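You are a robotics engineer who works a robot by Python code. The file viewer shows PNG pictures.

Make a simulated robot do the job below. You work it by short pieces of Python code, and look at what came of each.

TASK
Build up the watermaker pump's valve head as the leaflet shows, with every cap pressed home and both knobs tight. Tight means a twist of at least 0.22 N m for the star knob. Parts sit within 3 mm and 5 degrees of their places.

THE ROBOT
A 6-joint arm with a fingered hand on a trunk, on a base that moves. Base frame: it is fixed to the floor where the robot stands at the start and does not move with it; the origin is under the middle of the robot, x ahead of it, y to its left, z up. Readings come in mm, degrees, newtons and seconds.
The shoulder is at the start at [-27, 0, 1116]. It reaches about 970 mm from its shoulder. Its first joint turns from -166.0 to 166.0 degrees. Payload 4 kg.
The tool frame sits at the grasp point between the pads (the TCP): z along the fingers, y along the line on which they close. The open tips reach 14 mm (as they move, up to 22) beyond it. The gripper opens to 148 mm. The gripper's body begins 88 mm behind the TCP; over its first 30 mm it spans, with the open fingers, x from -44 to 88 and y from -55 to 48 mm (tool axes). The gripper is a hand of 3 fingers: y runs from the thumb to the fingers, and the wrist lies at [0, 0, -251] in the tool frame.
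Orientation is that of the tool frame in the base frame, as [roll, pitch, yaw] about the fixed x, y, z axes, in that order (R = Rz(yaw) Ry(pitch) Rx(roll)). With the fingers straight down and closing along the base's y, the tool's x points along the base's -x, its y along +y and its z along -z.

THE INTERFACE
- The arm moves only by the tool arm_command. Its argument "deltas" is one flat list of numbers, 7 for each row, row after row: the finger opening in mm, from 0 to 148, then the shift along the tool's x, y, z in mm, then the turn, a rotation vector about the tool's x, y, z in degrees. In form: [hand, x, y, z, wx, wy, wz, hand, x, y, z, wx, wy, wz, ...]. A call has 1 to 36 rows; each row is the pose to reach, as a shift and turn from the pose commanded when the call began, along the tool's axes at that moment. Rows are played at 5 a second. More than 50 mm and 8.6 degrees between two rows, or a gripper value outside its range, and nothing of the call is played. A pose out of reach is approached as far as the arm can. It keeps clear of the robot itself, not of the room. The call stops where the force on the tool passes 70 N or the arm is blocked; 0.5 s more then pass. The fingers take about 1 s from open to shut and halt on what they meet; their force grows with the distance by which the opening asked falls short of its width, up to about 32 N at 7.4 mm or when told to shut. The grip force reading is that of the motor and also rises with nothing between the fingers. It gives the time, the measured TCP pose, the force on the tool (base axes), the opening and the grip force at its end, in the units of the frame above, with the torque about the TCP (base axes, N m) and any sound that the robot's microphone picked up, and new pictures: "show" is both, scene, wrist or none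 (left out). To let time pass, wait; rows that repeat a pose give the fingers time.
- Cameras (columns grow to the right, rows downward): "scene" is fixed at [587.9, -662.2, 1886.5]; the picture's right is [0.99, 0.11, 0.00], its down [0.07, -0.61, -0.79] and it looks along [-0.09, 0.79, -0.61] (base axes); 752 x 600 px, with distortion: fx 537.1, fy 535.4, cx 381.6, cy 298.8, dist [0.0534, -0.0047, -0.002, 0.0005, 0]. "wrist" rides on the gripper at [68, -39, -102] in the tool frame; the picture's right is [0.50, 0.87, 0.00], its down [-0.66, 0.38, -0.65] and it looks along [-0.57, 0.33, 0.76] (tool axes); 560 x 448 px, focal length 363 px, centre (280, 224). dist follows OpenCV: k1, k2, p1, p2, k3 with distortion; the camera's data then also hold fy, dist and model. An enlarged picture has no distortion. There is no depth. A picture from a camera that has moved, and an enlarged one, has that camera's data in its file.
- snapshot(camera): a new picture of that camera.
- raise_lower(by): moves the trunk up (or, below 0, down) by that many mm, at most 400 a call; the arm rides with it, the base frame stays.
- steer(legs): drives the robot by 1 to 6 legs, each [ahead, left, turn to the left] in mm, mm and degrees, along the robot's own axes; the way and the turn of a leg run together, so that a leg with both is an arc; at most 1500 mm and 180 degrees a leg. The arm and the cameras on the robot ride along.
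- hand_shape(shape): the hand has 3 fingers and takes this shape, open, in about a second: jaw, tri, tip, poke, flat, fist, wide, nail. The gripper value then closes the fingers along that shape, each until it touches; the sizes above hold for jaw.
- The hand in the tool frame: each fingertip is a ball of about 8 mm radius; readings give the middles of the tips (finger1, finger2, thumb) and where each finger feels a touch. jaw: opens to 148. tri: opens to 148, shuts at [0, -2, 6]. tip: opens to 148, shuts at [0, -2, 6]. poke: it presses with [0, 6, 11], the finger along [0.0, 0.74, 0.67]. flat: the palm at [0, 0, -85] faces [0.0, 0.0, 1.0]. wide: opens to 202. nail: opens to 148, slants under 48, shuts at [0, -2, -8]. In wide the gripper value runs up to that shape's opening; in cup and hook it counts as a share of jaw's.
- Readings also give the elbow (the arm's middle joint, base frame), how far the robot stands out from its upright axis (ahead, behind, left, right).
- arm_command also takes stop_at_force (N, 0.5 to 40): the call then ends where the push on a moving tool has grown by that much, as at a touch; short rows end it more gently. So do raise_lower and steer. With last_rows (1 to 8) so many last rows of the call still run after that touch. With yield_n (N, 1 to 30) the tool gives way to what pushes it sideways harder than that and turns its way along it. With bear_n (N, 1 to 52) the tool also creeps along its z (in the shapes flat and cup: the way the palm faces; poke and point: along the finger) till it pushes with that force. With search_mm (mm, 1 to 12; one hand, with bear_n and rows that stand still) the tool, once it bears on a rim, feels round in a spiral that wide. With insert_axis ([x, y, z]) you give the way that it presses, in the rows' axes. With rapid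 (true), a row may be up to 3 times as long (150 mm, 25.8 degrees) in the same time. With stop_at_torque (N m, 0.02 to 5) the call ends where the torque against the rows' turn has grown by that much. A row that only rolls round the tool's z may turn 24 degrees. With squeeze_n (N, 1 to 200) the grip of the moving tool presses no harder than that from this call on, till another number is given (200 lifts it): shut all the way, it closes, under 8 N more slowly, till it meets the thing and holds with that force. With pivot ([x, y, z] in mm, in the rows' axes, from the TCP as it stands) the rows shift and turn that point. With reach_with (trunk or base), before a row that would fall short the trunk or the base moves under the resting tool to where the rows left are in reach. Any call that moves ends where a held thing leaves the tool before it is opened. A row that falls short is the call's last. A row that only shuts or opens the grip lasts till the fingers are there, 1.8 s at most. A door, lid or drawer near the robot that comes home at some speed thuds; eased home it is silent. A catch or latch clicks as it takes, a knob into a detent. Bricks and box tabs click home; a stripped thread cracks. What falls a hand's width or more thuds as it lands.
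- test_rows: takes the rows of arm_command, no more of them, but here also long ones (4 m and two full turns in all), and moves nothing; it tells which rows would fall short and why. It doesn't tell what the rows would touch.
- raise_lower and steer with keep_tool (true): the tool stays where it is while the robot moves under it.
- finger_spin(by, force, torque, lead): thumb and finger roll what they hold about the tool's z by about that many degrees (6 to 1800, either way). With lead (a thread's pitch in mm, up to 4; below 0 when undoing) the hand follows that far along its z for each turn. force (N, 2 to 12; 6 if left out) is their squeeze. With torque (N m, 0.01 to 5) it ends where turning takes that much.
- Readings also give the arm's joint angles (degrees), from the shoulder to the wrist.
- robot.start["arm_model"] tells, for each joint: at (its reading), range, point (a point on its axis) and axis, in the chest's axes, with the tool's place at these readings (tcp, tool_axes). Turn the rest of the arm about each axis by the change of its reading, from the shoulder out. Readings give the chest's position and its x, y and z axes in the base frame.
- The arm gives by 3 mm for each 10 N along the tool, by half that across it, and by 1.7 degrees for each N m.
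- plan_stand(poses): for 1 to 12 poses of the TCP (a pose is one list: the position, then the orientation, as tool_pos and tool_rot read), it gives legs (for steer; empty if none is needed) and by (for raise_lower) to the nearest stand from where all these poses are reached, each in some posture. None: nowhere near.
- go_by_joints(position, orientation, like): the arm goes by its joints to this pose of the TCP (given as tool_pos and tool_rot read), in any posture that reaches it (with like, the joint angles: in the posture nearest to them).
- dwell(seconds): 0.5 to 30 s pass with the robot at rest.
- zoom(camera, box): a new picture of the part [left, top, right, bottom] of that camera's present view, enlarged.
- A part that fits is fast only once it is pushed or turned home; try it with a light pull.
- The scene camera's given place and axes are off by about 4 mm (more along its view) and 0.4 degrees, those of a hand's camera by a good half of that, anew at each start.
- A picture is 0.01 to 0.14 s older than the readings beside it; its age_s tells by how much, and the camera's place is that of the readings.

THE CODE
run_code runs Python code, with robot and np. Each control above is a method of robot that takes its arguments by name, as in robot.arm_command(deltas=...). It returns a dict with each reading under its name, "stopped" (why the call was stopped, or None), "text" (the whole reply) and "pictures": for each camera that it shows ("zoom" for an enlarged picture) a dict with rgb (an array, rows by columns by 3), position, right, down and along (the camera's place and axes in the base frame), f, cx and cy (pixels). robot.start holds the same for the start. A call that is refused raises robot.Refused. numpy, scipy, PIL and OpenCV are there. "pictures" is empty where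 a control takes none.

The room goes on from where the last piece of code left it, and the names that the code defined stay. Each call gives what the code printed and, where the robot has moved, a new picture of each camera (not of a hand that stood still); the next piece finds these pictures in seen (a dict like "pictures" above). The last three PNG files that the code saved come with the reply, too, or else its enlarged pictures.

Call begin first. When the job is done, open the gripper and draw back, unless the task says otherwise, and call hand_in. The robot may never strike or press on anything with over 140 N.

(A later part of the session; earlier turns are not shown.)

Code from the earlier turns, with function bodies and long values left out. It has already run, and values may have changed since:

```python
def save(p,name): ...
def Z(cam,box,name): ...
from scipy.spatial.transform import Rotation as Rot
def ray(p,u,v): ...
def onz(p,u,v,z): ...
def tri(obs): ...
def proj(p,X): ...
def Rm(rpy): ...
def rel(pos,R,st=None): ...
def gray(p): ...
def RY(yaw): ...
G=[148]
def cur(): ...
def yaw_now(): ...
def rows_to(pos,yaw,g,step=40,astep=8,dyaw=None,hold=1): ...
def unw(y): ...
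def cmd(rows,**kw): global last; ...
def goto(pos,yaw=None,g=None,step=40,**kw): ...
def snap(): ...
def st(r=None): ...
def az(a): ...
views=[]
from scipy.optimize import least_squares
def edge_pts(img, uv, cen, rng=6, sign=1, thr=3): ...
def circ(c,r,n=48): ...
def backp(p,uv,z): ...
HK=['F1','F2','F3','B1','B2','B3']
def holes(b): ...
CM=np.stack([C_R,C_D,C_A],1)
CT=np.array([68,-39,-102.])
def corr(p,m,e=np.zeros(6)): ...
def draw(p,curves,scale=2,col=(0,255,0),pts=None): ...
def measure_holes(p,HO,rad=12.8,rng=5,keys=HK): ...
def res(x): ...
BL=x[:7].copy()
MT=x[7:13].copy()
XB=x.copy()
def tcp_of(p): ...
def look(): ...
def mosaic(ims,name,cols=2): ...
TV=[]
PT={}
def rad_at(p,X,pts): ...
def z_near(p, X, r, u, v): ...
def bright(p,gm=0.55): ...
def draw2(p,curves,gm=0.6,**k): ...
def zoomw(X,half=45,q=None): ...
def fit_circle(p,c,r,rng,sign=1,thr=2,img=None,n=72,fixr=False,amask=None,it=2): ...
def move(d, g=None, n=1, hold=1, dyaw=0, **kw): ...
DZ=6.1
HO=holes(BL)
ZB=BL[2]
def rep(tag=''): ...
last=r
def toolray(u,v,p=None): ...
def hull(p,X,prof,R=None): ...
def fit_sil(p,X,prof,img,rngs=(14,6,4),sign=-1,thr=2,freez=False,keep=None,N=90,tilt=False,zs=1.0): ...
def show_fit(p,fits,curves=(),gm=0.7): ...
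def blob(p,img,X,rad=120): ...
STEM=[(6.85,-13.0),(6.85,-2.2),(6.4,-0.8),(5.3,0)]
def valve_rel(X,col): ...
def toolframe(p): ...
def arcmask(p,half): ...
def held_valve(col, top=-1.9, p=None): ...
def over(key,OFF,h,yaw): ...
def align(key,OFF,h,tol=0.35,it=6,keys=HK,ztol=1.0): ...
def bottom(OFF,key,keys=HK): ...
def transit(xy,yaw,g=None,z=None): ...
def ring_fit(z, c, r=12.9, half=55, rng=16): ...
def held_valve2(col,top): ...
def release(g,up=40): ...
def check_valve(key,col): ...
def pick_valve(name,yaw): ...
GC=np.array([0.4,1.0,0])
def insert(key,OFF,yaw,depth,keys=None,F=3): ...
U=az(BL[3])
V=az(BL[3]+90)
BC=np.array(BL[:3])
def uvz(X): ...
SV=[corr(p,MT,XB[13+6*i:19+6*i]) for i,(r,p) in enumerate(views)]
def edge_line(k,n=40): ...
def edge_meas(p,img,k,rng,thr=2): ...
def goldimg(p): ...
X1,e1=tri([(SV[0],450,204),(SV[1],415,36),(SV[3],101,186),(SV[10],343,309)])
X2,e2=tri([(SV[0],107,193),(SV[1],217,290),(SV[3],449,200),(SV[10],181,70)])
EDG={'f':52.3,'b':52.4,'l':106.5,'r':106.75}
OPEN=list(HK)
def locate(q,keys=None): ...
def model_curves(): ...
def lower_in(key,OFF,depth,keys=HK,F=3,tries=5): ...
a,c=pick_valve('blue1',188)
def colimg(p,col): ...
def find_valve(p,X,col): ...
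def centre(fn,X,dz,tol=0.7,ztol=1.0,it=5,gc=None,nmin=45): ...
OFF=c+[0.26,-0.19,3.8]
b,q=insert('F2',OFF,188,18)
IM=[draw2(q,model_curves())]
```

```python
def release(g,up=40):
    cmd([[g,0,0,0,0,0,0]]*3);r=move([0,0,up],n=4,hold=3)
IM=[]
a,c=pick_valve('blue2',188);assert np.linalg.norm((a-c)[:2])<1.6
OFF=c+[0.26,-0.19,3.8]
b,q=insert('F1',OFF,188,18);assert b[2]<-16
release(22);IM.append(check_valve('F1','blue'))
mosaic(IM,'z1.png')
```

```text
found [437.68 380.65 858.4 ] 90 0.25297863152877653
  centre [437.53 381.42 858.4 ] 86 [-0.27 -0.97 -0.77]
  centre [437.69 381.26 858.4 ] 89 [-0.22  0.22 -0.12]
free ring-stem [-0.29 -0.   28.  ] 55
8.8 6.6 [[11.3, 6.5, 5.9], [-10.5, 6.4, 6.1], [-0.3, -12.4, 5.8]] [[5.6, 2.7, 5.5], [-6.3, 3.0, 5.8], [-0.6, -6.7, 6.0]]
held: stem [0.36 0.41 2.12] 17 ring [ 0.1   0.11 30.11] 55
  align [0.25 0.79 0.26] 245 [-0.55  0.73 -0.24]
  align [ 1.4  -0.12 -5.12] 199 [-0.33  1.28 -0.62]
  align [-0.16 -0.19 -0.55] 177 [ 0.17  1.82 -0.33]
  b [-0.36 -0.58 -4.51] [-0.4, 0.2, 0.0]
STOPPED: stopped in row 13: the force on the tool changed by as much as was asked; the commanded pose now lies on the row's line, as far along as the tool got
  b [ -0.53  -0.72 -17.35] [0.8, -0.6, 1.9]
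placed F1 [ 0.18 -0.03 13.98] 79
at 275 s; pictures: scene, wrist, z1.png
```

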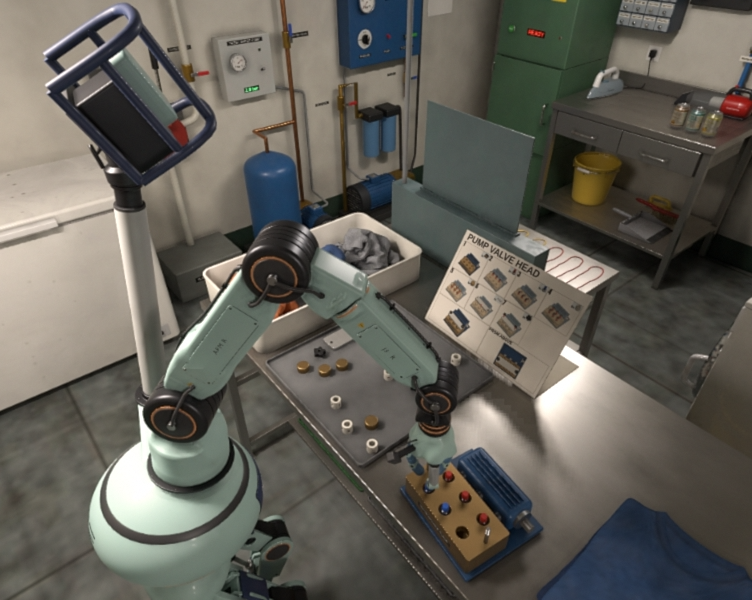

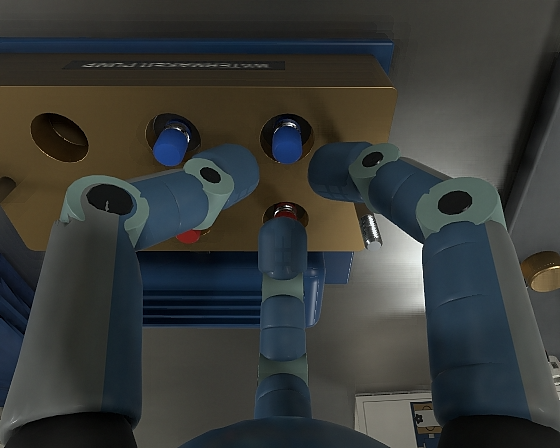

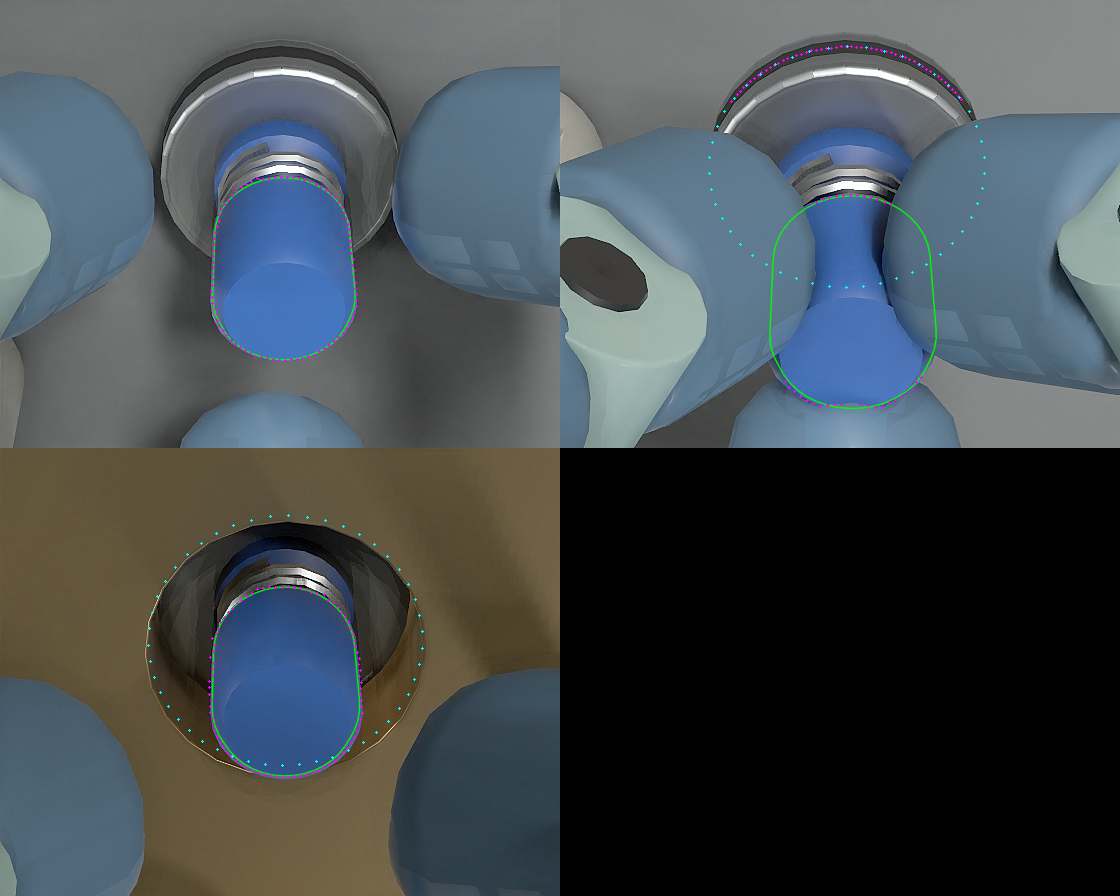

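```python
q=locate(look());print(q['e'])
for k in ['F1','F2','F3']:
    c_,r_,n_,e_=fit_circle(q,HO[k],13.35,3);print(k,uvz(c_)-uvz(HO[k]),r_,n_)
for k in 'fblr':
    e,n=edge_meas(q,goldimg(q),k,3)
    if len(e): d=(backp(q,e,ZB)-BC)@n;print(k,np.round(d-EDG[k],1))
z=zoomw(HO['F1'],55,q);print(z['raw']['position'],q['raw']['position'],z['raw']['along'],q['raw']['along'])
c_,r_,n_,e_=fit_circle(z,HO['F1'],13.35,12);print(uvz(c_+q['e'][:3])-uvz(HO['F1']),r_,n_)
IM=[]
a,c=pick_valve('blue3',188);assert np.linalg.norm((a-c)[:2])<1.6
OFF=c+[0.26,-0.19,3.8]
b,q=insert('F3',OFF,188,18);assert b[2]<-16
release(22);IM.append(check_valve('F3','blue'))
mosaic(IM,'z1.png')
```

```text
[-0.55  0.82  0.02 -0.14  0.17 -0.03]
F1 [-0.03  0.09  0.  ] 13.402580078456985 64
F2 [0.   0.01 0.  ] 13.34540025363394 47
F3 [0.03 0.01 0.  ] 13.311633121219847 70
f [ 0.2  0.1  0.1 -0.  -0.  -0.  -0.1 -0.1 -0.1 -0.  -0.   0.1  0.1  0.1  0.1  0.1  0.1  0.1  0.1 -0.  -0.  -0.  -0.  -0.  -0.  -0.  -0.  -0.  -0.  -0.1 -0.1
 -0.1 -0.1 -0.1]
b [ 0.   0.   0.   0.   0.2  0.2  0.7  0.2  0.5  0.   0.   0.   0.2  0.2  0.2  0.5 -0.2 -0.2 -0.2 -0.2 -0.2  0.   0.5 -0. ]
l [-0.1 -0.1 -0.1 -0.2 -0.1 -0.7  0.9 -1.2  0.   1.   1.3 -0.9  1.2 -1.1 -0.5 -0.5]
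r [0. 0. 0. 0. 0. 0.]
[ 550.9  -48.8 1041.1] [ 550.9  -48.8 1041.1] [ 0.52  0.41 -0.76] [ 0.52  0.41 -0.76]
[-0.05  0.92  0.02] 13.535746513041495 71
found [547.17 429.61 858.4 ] 90 0.24999049985483435
  centre [546.52 428.85 858.4 ] 90 [ 0.11 -1.39  2.74]
  centre [547.7  429.92 858.4 ] 90 [ 0.31 -0.98 -0.94]
  centre [546.72 429.79 858.4 ] 90 [ 0.29  1.15 -0.16]
  centre [546.66 429.76 858.4 ] 89 [ 0.34  1.14 -0.15]
  centre [546.68 430.63 858.4 ] 90 [-0.17 -0.28 -0.06]
free ring-stem [-0.24  0.05 28.  ] 55
10.9 7.0 [[11.4, 7.3, 5.3], [-10.5, 6.7, 5.2], [0.0, -11.1, 6.3]] [[6.2, 5.8, 5.2], [-5.9, 4.3, 4.5], [0.1, -5.7, 6.0]]
held: stem [0.36 1.21 2.06] 21 ring [ 0.02  1.41 30.06] 55
  align [ 0.07  0.59 -1.59] 219 [-0.11 -0.36 -0.  ]
  align [-0.83  1.76 -5.33] 179 [ 0.18 -0.01 -0.47]
  align [-1.89  0.25  1.22] 170 [ 0.76  0.15 -1.25]
  align [ 0.2  -0.79 -0.43] 172 [0.61 0.72 0.02]
  align [-1.2  -0.2  -0.29] 165 [-0.24 -0.77  0.63]
  b [-0.57 -0.3  -4.88] [-0.2, 0.7, 0.1]
STOPPED: stopped in row 13: the force on the tool changed by as much as was asked; the commanded pose now lies on the row's line, as far along as the tool got
  b [ -0.13  -0.02 -17.57] [-0.2, -0.2, 2.4]
placed F3 [ 0.78  0.93 13.36] 67
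at 306 s; pictures: scene, wrist, z1.png
```

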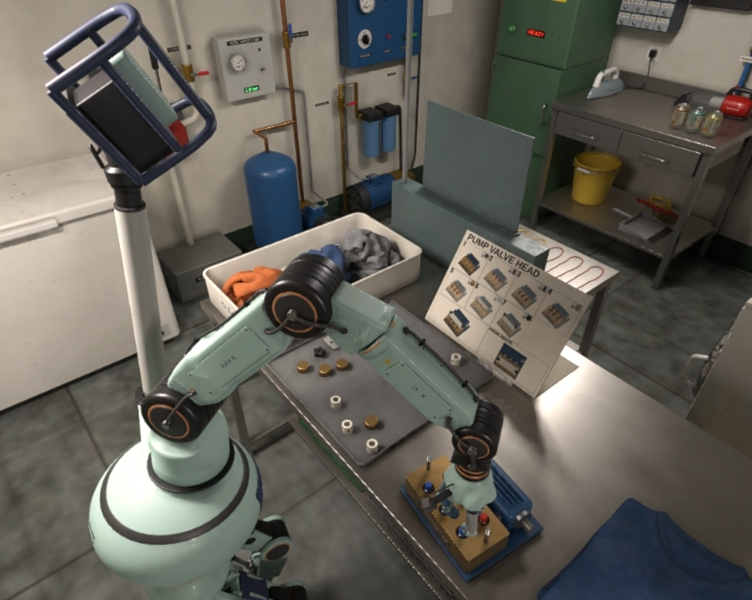

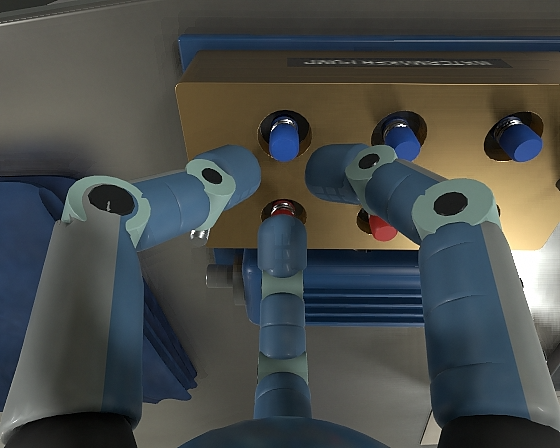

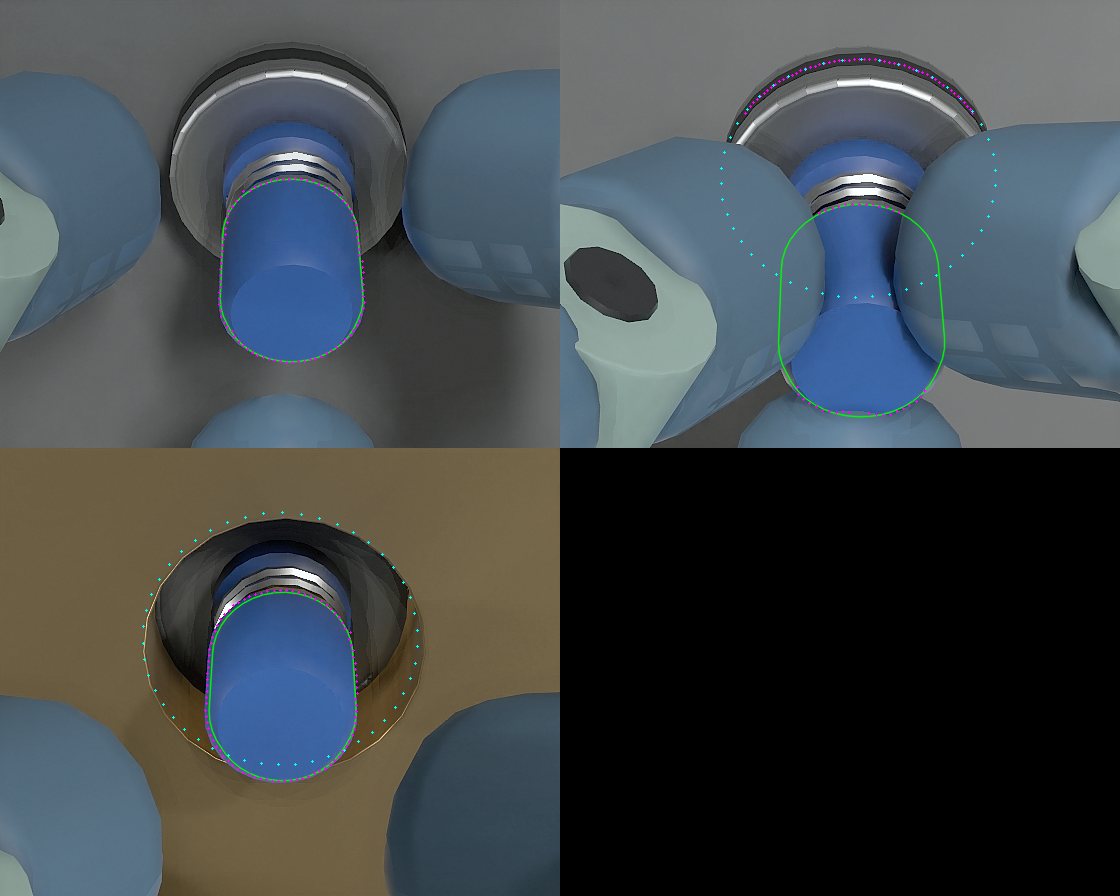

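```python
def Re(p): return Rot.from_rotvec(p.get('e',np.zeros(6))[3:],degrees=True).as_matrix()
def toolframe(p):
    Rc=np.stack([p['raw']['right'],p['raw']['down'],p['raw']['along']],1);u,_,vt=np.linalg.svd(Rc)
    R=Re(p)@(u@vt)@CM.T
    return R,p['position']-R@(CT+MT[:3])
_locate=locate
def locate(q,keys=None):
    o=_locate(q,keys);o['tcp']=toolframe(o)[1];return o
def zoomw(X,half=45,q=None):
    q=q or look()
    u,v=proj(q,X);half=int(round(half/5)*5);h=int(half*0.8)
    l=int(np.clip(u-half,0,560-2*half));t=int(np.clip(v-h,0,448-2*h))
    z=dict(robot.zoom(camera='wrist',box=[l,t,l+2*half,t+2*h])['pictures']['zoom'])
    s=z['f']/363.2;z['cx']+=0.5*(s-1);z['cy']+=0.5*(s-1)
    e=q.get('e',np.zeros(6))
    zz=corr(z,MT,e);zz['raw']=z;zz['e']=e;zz['tcp']=toolframe(zz)[1];return zz
def check_valve(key,col):
    q=locate(look());z=zoomw(HO[key]+[0,0,5],55,q)
    f=find_valve(z,HO[key]+[0,0,14.3],col);print('placed',key,f['X']-HO[key],f['n'])
    return show_fit(z,[f],[circ(HO[key],BL[6])])
IM=[check_valve('F3','blue')]
PT['cage1']=onz(TV[0],214,94,843)+[0,0,DZ];PT['cage3']=onz(TV[1],252,96,843)+[0,0,DZ];PT['cap5']=onz(TV[2],338,33,837.7)+[0,0,DZ]
for k in sorted(PT): print(k,PT[k])
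CAGE=[(12.2,-22.8),(12.8,-22.2),(12.8,-0.6),(12.2,0)]
ZC=849.3
def whiteimg(p):
    a=np.asarray(p['rgb']).astype(float)+8
    return np.log(a[...,0])*60
def find_cage(p,X):
    img=whiteimg(p)
    f=fit_sil(p,X,CAGE,img,rngs=(24,10,5),thr=1.5)
    uv,h=f['outline'];r=np.max(f['e']@h.equations[:,:2].T+h.equations[:,2],axis=1);f['n']=int((np.abs(r)<3).sum());return f
def cage_rel(X):
    z=zoomw(X-[0,0,10],75);return z,find_cage(z,X)
X=np.array([*PT['cage1'][:2],ZC]);transit(X,188,g=42);goto(X+[0,0,35],188)
z,f=cage_rel(X);print(f['X'],f['n'],f['med']);IM.append(show_fit(z,[f],[circ(f['X'],7.9)]));mosaic(IM,'z1.png')
```

```text
placed F3 [ 0.17 -0.39 14.3 ] 77
barh1 [312.3  474.47 841.88]
barh2 [435.11 598.36 858.5 ]
blue1 [537.47 203.48 854.31]
blue2 [438.37 382.17 852.96]
blue3 [547.24 430.18 855.44]
cage1 [476.16 126.44 849.1 ]
cage2 [409.13 177.15 849.47]
cage3 [366.48 251.41 849.1 ]
cage4 [490.78 366.28 847.06]
cage5 [463.37 503.21 846.44]
cage6 [669.58 443.9  848.28]
cap1 [466.7  198.65 841.67]
cap2 [589.44 273.03 844.6 ]
cap3 [359.25 390.2  840.45]
cap4 [314.78 362.58 842.99]
cap5 [253.7  370.73 843.8 ]
cap6 [510.73 568.89 839.37]
knob1 [286.01 427.35 851.49]
knob2 [566.63 330.35 846.61]
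red1 [533.64 509.27 851.03]
red2 [614.48 464.96 854.95]
red3 [320.  238.  858.4]
[477.76 129.64 849.3 ] 73 0.8435257444266071
at 310 s; pictures: scene, wrist, z1.png
```

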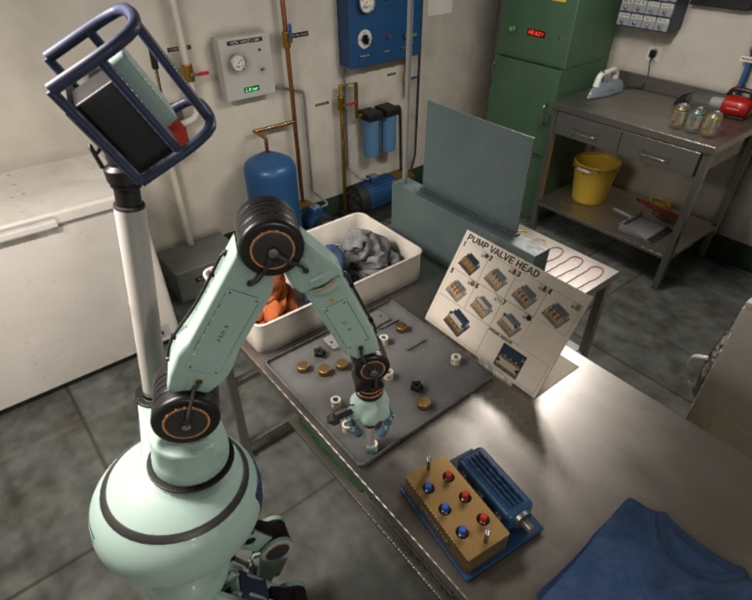

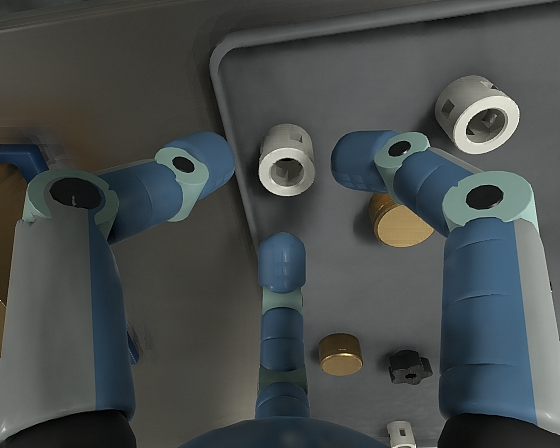

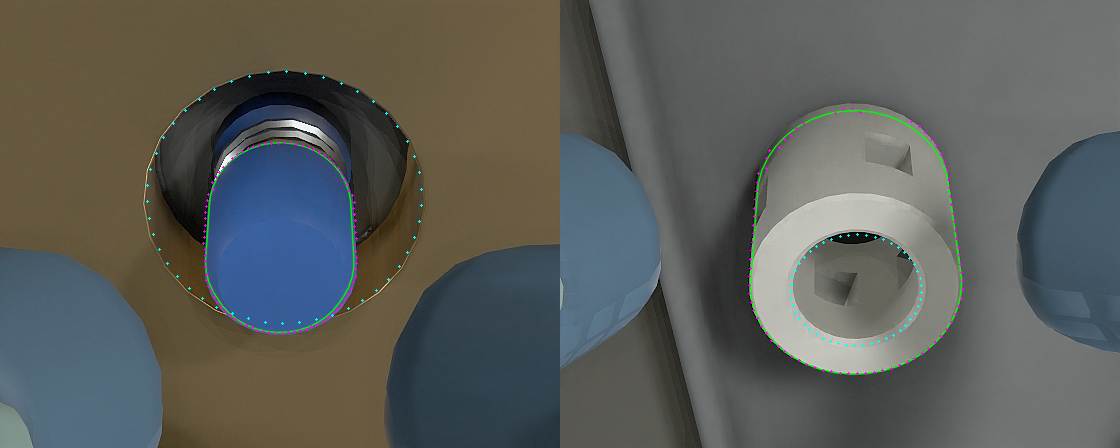

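```python
def fit_dims(z,X,mk,p0,img,rngs=(14,6,4)):
    X=np.array(X,float);par=np.array(p0,float)
    for rng in rngs:
        prof,Z_=mk(par);f=fit_sil(z,[X[0],X[1],Z_],prof,img,rngs=(rng,),thr=1.0);e=f['e']
        def g(x):
            prof,Z_=mk(x[2:]);_,h=hull(z,np.array([x[0],x[1],Z_]),prof)
            return np.max(e@h.equations[:,:2].T+h.equations[:,2],axis=1)
        s=least_squares(g,np.r_[f['X'][:2],par],loss='cauchy',f_scale=rng/2.5);X[:2]=s.x[:2];par=s.x[2:]
    prof,Z_=mk(par);f['outline']=hull(z,np.array([X[0],X[1],Z_]),prof);f['X']=np.array([X[0],X[1],Z_])
    return par,f
mk=lambda p:([(p[1]-0.6,-p[0]),(p[1],-p[0]+0.6),(p[1],-0.6),(p[1]-0.6,0)],826.4+p[0])
par,f=fit_dims(z,f['X'],mk,[24.5,12.8],whiteimg(z));print(par,f['X']);IM=[show_fit(z,[f],[circ(f['X'],7.9)])]
R,t=toolframe(z);d=f['X']+[0,0,2]-(t+R@GC);move([d[0],d[1],-15],hold=2)
z=zoomw(f['X']-[0,0,10],75);par,f=fit_dims(z,f['X'],mk,[24.5,12.8],whiteimg(z));print(par,f['X']);IM.append(show_fit(z,[f],[circ(f['X'],7.9)]));mosaic(IM,'z1.png')
```

```text
[24.08 12.82] [477.09 129.03 850.48]
[24.1  12.81] [476.27 127.75 850.5 ]
at 311 s; pictures: scene, wrist, z1.png
```

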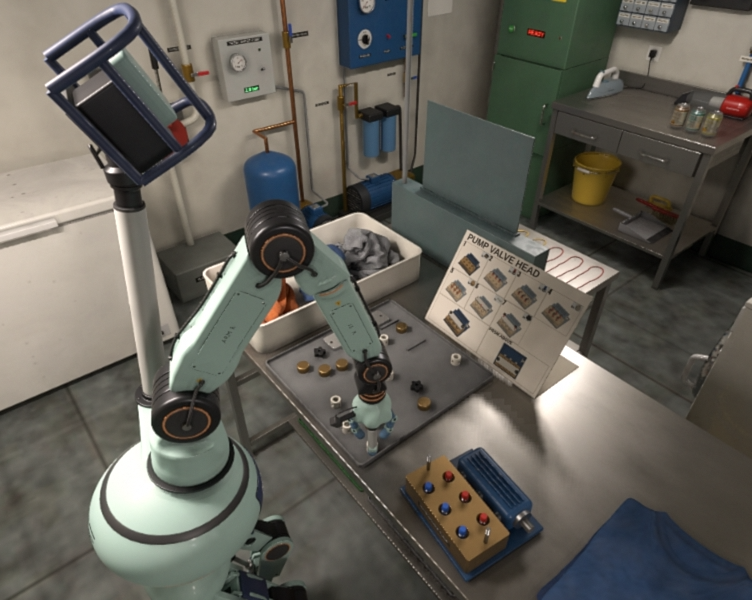

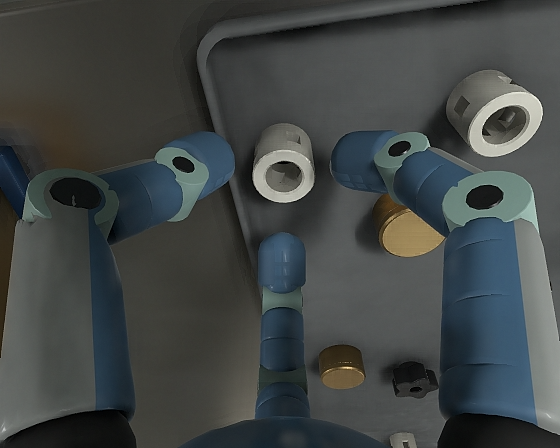

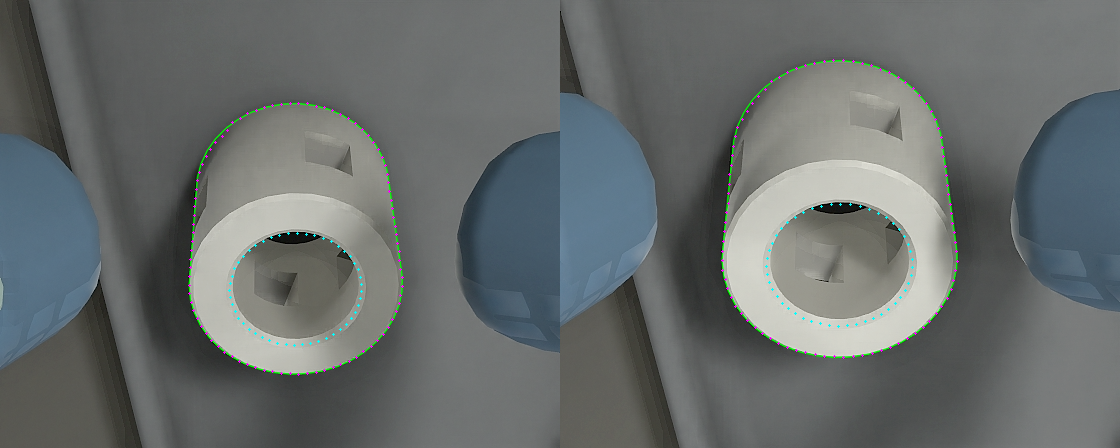

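```python
CAGE=[(12.22,-24.1),(12.82,-23.5),(12.82,-0.6),(12.22,0)];ZC=850.5
def inl(f,t=3):
    uv,h=f['outline'];r=np.max(f['e']@h.equations[:,:2].T+h.equations[:,2],axis=1);return int((np.abs(r)<t).sum())
def held_cage(top):
    q=look();R,t=toolframe(q)
    z=zoomw(t+[0,0,top-11],75,q);t=z['tcp']
    X=t+R@np.array([0.4,1.0,0])+[0,0,top];img=whiteimg(z)
    fb=fit_sil(z,X,CAGE,img,rngs=(16,8,4),thr=1.0,keep=lambda Q,n:(n[:,1]<-0.6),N=200,sign=-1)
    ft=fit_sil(z,X,CAGE,img,rngs=(16,8,4),thr=1.0,keep=lambda Q,n:(n[:,1]>0.3),N=200)
    a=R.T@(ft['X']-t);c=R.T@(fb['X']-t)+[0,0,24.1]
    print('held: top',a,inl(ft),ft['N'],'bottom',c,inl(fb),fb['N'])
    return z,a,c,show_fit(z,[fb,ft])
def grab_cage(X):
    z,f=cage_rel(X);X=f['X'];R,t=toolframe(z);d=X+[0,0,1.5]-(t+R@GC);print('found',X,f['n']);assert f['n']>45
    move([d[0],d[1],-5],hold=0);r=move([0,0,d[2]+5],n=3,hold=2,stop_at_force=5);assert not r['stopped']
    X,z,f=centre(cage_rel,X,1.5,tol=0.9,ztol=1.2)
    top=X[2]-z['tcp'][2];im0=show_fit(z,[f])
    r=cmd([[0,0,0,0,0,0,0]]*3,squeeze_n=7);print(r['opening'],r['grip_force'],r['fingertips'],r.get('touch'))
    move([0,0,24],n=3,hold=0);move([0,0,30],n=2,hold=2)
    z,a,c,im=held_cage(top);IM.extend([im0,im]);return a,c
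IM=[];a,c=grab_cage(f['X']);mosaic(IM,'z1.png')
```

```text
found [476.26 127.75 850.5 ] 90
  centre [476.   127.68 850.5 ] 90 [-1.76 -2.12 -1.42]
  centre [476.62 126.53 850.5 ] 89 [-0.45 -0.42  0.45]
22.0 7.0 [[16.5, 9.5, 4.6], [-16.6, 8.9, 5.6], [-0.6, -16.4, 5.0]] [[10.6, 7.3, 5.1], [-9.5, 8.1, 5.9], [0.0, -10.8, 4.6]]
held: top [0.49 1.17 1.05] 55 67 bottom [ 0.63  0.92 25.15] 46 46
at 317 s; pictures: scene, wrist, z1.png
```

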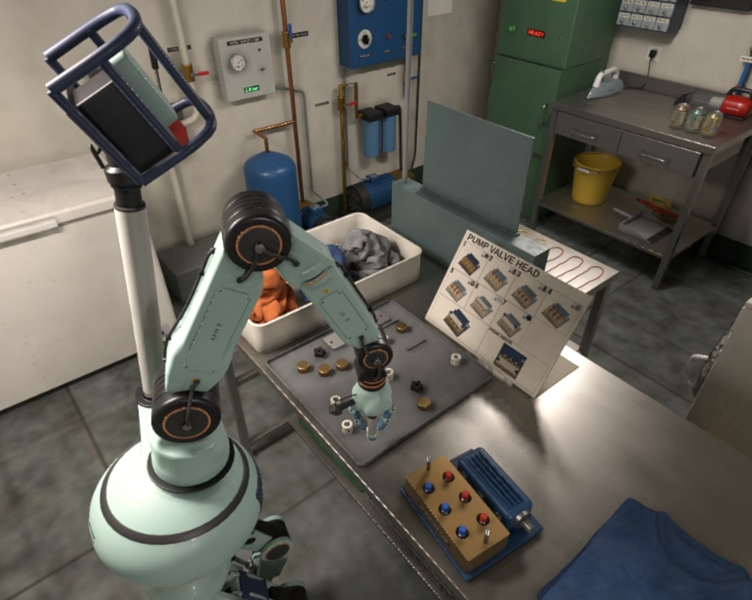

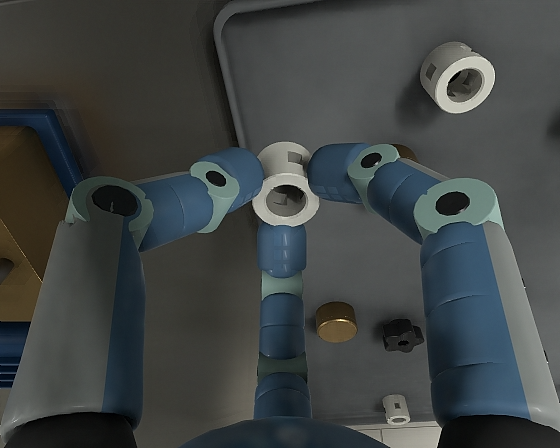

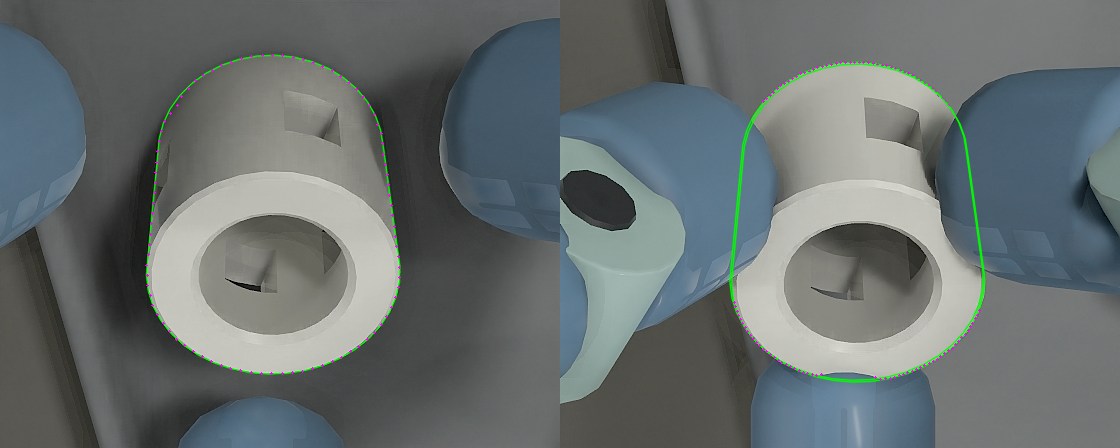

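```python
def lower_stages(key,OFF,stages,done,keys=HK,F=3,tries=8,tgt=(0,0)):
    b,q=bottom(OFF,key,keys);tg=np.array([*tgt,0]);b=b-tg
    for i in range(tries):
        goal=[s for s in stages if s<b[2]-2.0 or s==stages[-1]][0]
        dz=goal-b[2];n=max(3,int(abs(dz)/1.2))
        dl=RY(yaw_now()).T@np.array([-b[0]*0.8,-b[1]*0.8,0])
        rows=[[G[0],dl[0],dl[1],0,0,0,0]]+[[G[0],dl[0],dl[1],-dz*(j+1)/n,0,0,0] for j in range(n)]
        r=cmd(rows,stop_at_force=F);b,q=bottom(OFF,key,keys);b=b-tg;print('  b',b,last['ft_force'])
        if b[2]<done: break
        if r['stopped']: move([0,0,2]);b,q=bottom(OFF,key,keys);b=b-tg
    return b,q
def insert_cage(key,OFF,yaw):
    P=over(key,OFF,0,yaw)
    transit(P,yaw);goto(over(key,OFF,56,yaw),yaw)
    q,d=align(key,OFF,56,tol=2,ztol=3,it=2)
    r=move([d[0],d[1],d[2]-34],n=3,hold=1,stop_at_force=5);assert not r['stopped']
    q,d=align(key,OFF,17.5,tol=0.5,it=4)
    return lower_stages(key,OFF,[9,3,-4,-11.5],-8.5)
OFF=c.copy()
b,q=insert_cage('F2',OFF,188);print(last.get('touch'))
mosaic([draw2(q,model_curves()),zoomw(HO['F2']+[0,0,8],70,q)],'z1.png')
```

```text
align [-1.26  4.66 -0.04] 214 [0.25 0.39 0.71]
  align [-0.8   0.62  0.16] 197 [-0.83  1.16  0.38]
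  align [-0.9  -0.24 -3.54] 199 [ 0.06 -0.17 -0.59]
  align [-0.06 -0.25 -0.94] 200 [-0.29  0.43  0.6 ]
  b [0.43 2.   9.33] [-0.2, -0.3, 0.1]
  b [ 0.73 -0.66  3.71] [0.2, -0.1, 0.1]
  b [ 0.6  -0.04 -4.16] [0.1, -0.5, -0.1]
  b [ -0.94  -0.53 -10.37] [-0.2, -0.7, 2.0]
[[10.8, 7.3, 5.1], [-10.5, 8.0, 4.4], [-0.3, -11.2, 4.8]]
at 331 s; pictures: scene, wrist, z1.png
```

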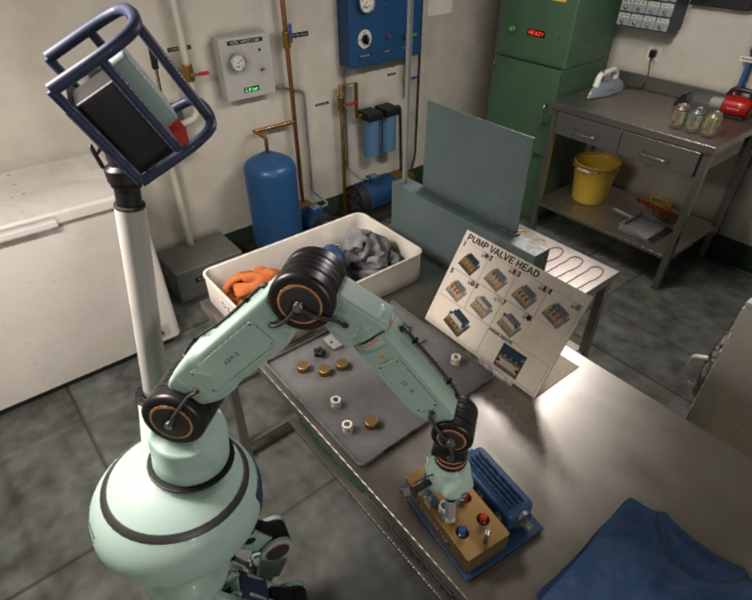

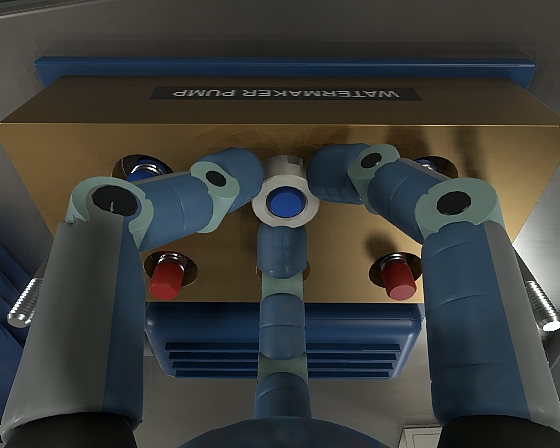

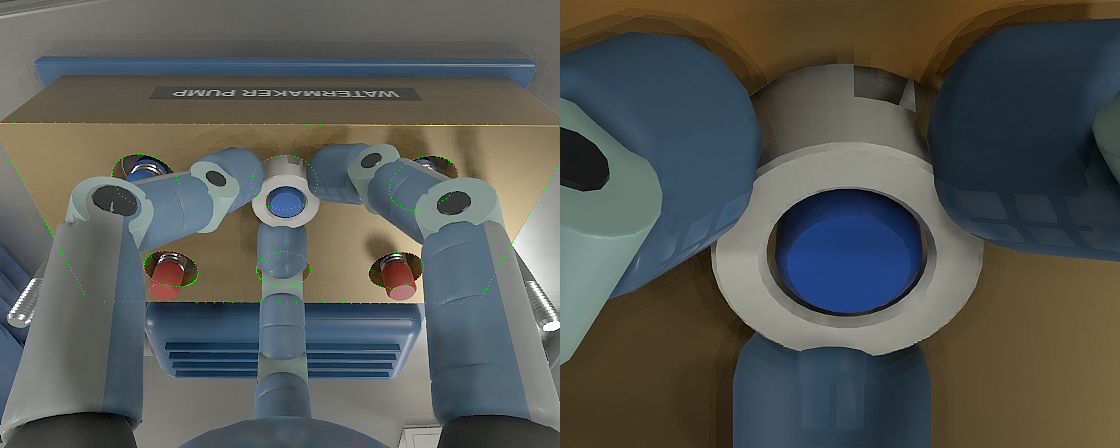

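```python
def check_cage(key):
    if key in OPEN: OPEN.remove(key)
    q=locate(look());z=zoomw(HO[key]+[0,0,8],60,q)
    c_,r_,n_,e_=fit_circle(z,HO[key]+[0,0,14.1],12.7,10,sign=-1,img=whiteimg(z),amask=lambda a:~arcmask(z,100)(a),fixr=True)
    print('placed cage',key,c_-HO[key],n_)
    return show_fit(z,[],[circ(HO[key],BL[6]),circ(c_,12.7)])
def do_cage(name,key,yaw,pyaw=None):
    X=np.array([*PT[name][:2],ZC]);pyaw=pyaw or yaw
    transit(X,pyaw,g=42);goto(X+[0,0,35],pyaw)
    a,c=grab_cage(X);assert np.linalg.norm((a-c)[:2])<1.5
    b,q=insert_cage(key,c,yaw);assert b[2]<-8.5
    release(33);IM.append(check_cage(key))
release(33);IM=[check_cage('F2')]
do_cage('cage2','B2',188);mosaic(IM,'z1.png')
```

```text
placed cage F2 [-0.78 -0.25 14.1 ] 32
found [409.01 177.12 850.5 ] 90
  centre [409.46 176.5  850.5 ] 90 [-1.02 -0.47 -0.5 ]
  centre [408.96 178.16 850.5 ] 90 [0.8  1.08 0.02]
  centre [408.23 177.03 850.5 ] 90 [ 0.54 -0.14  0.53]
23.4 5.2 [[17.2, 10.0, 4.8], [-14.6, 8.4, 5.0], [-0.2, -18.0, 4.8]] [[12.9, 6.3, 4.9], [-9.7, 4.6, 4.1], [0.7, -13.1, 4.9]]
held: top [1.76 0.07 0.98] 56 68 bottom [ 1.87  0.26 25.08] 46 46
  align [ 0.1  -0.99  0.04] 207 [-0.2  -0.04 -0.22]
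  align [ 0.22  2.33 -5.6 ] 175 [ 0.37  1.16 -1.21]
  align [0.41 0.77 0.63] 164 [ 0.22 -0.66 -0.61]
  align [-0.1   0.16  0.04] 168 [ 0.55  0.64 -0.51]
  b [0.72 1.01 8.13] [0.3, -0.1, 0.3]
  b [-0.75  0.61  3.25] [-0.1, 0.4, -0.5]
  b [ 0.06 -0.28 -4.47] [0.4, 0.1, -0.9]
  b [ -0.17   0.31 -10.37] [0.5, 0.6, 4.0]
placed cage B2 [ 0.08  0.33 14.1 ] 32
at 364 s; pictures: scene, wrist, z1.png
```

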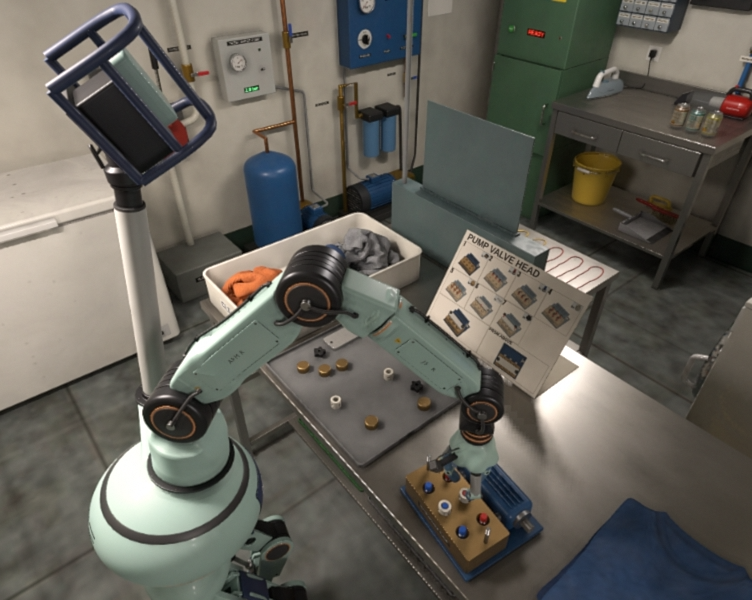

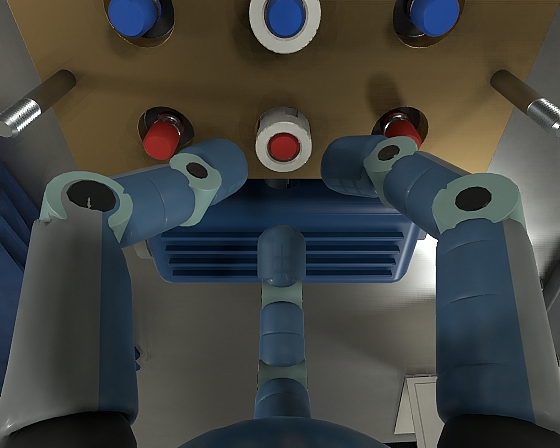

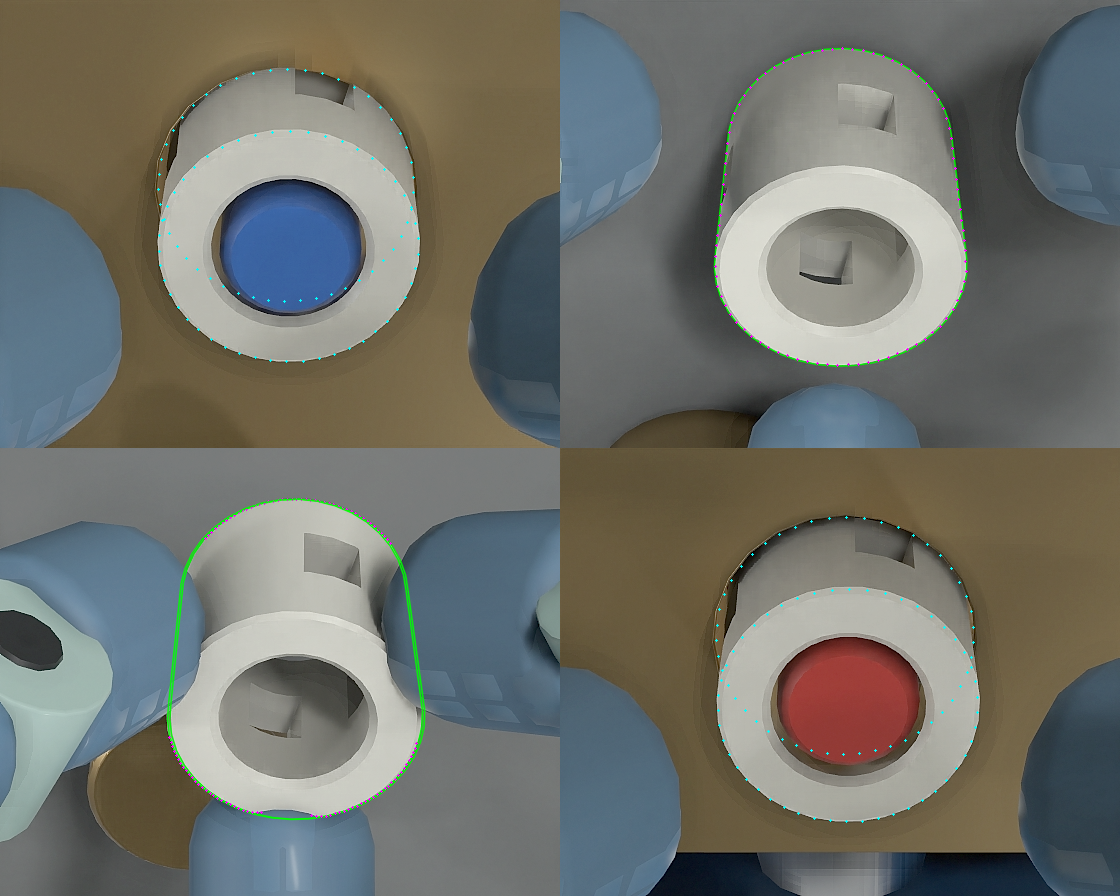

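```python
IM=[];do_cage('cage6','B1',248);mosaic(IM,'z1.png')
IM=[];do_cage('cage5','B3',128);mosaic(IM,'z2.png')
```

```text
found [671.93 445.06 850.5 ] 90
  centre [671.47 445.85 850.5 ] 90 [ 2.13 -0.92 -1.32]
  centre [671.27 446.38 850.5 ] 90 [-0.07  1.5  -1.12]
  centre [671.77 444.85 850.5 ] 90 [ 1.13 -0.65  0.88]
  centre [670.8  445.29 850.5 ] 90 [-0.02  0.48 -0.53]
22.6 7.0 [[16.0, 9.7, 5.2], [-15.1, 7.8, 5.5], [-0.3, -17.5, 3.8]] [[12.1, 5.3, 5.1], [-8.4, 6.8, 6.1], [1.7, -12.5, 5.1]]
held: top [0.88 0.23 2.04] 53 68 bottom [ 0.78  0.37 26.14] 46 46
  align [-1.45  1.04 -1.58] 111 [-1.01  1.27 -0.38]
  align [ 2.12 -1.82 -5.44] 101 [-0.32  0.17 -1.12]
  align [1.01 0.03 0.92] 97 [-0.04 -0.29  0.54]
  align [-0.27 -0.05  0.03] 103 [-0.65  0.53  0.52]
  b [0.58 0.12 8.96] [0.8, 0.7, -0.2]
  b [-0.12  1.    2.64] [0.1, -0.3, 0.5]
  b [ 0.45 -0.07 -4.17] [0.4, -0.1, 0.0]
STOPPED: stopped in row 7: the force on the tool changed by as much as was asked; the commanded pose now lies on the row's line, as far along as the tool got
  b [-1.03 -0.43 -9.86] [0.6, 0.0, 1.1]
placed cage B1 [-0.68 -0.45 14.1 ] 32
found [462.79 503.46 850.5 ] 89
  centre [462.02 503.51 850.5 ] 89 [ 1.52 -1.27 -2.73]
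  centre [462.48 503.78 850.5 ] 90 [ 0.58 -0.35 -0.81]
19.8 6.6 [[14.8, 9.2, 5.6], [-17.2, 9.5, 6.1], [-0.6, -16.3, 6.3]] [[10.2, 8.3, 5.1], [-11.8, 6.4, 6.5], [-0.3, -10.6, 5.8]]
held: top [-1.07  1.82  2.31] 53 64 bottom [-0.85  1.81 26.41] 42 46
  align [-1.79  0.59  1.37] 128 [ 0.1  -1.88 -0.21]
  align [ 4.19 -1.57 -8.26] 109 [ 0.42 -0.95 -0.27]
  align [ 0.45 -0.42  0.79] 107 [ 1.05 -1.16 -0.84]
  align [-0.42 -0.49 -0.57] 109 [-0.83 -0.77 -0.01]
  align [-0.2  -0.32 -0.7 ] 108 [-0.98 -0.68 -0.02]
  b [-0.5  -0.79  9.14] [-0.1, -0.2, -0.1]
  b [ 1.07 -0.28  2.48] [-0.6, -0.3, -0.1]
  b [ 0.11  0.49 -4.22] [-1.2, 0.3, 0.7]
STOPPED: stopped in row 7: the force on the tool changed by as much as was asked; the commanded pose now lies on the row's line, as far along as the tool got
  b [-0.94  0.62 -9.94] [-0.2, -0.5, 1.7]
placed cage B3 [-0.19  0.74 14.1 ] 32
at 428 s; pictures: scene, wrist, z1.png, z2.png
```

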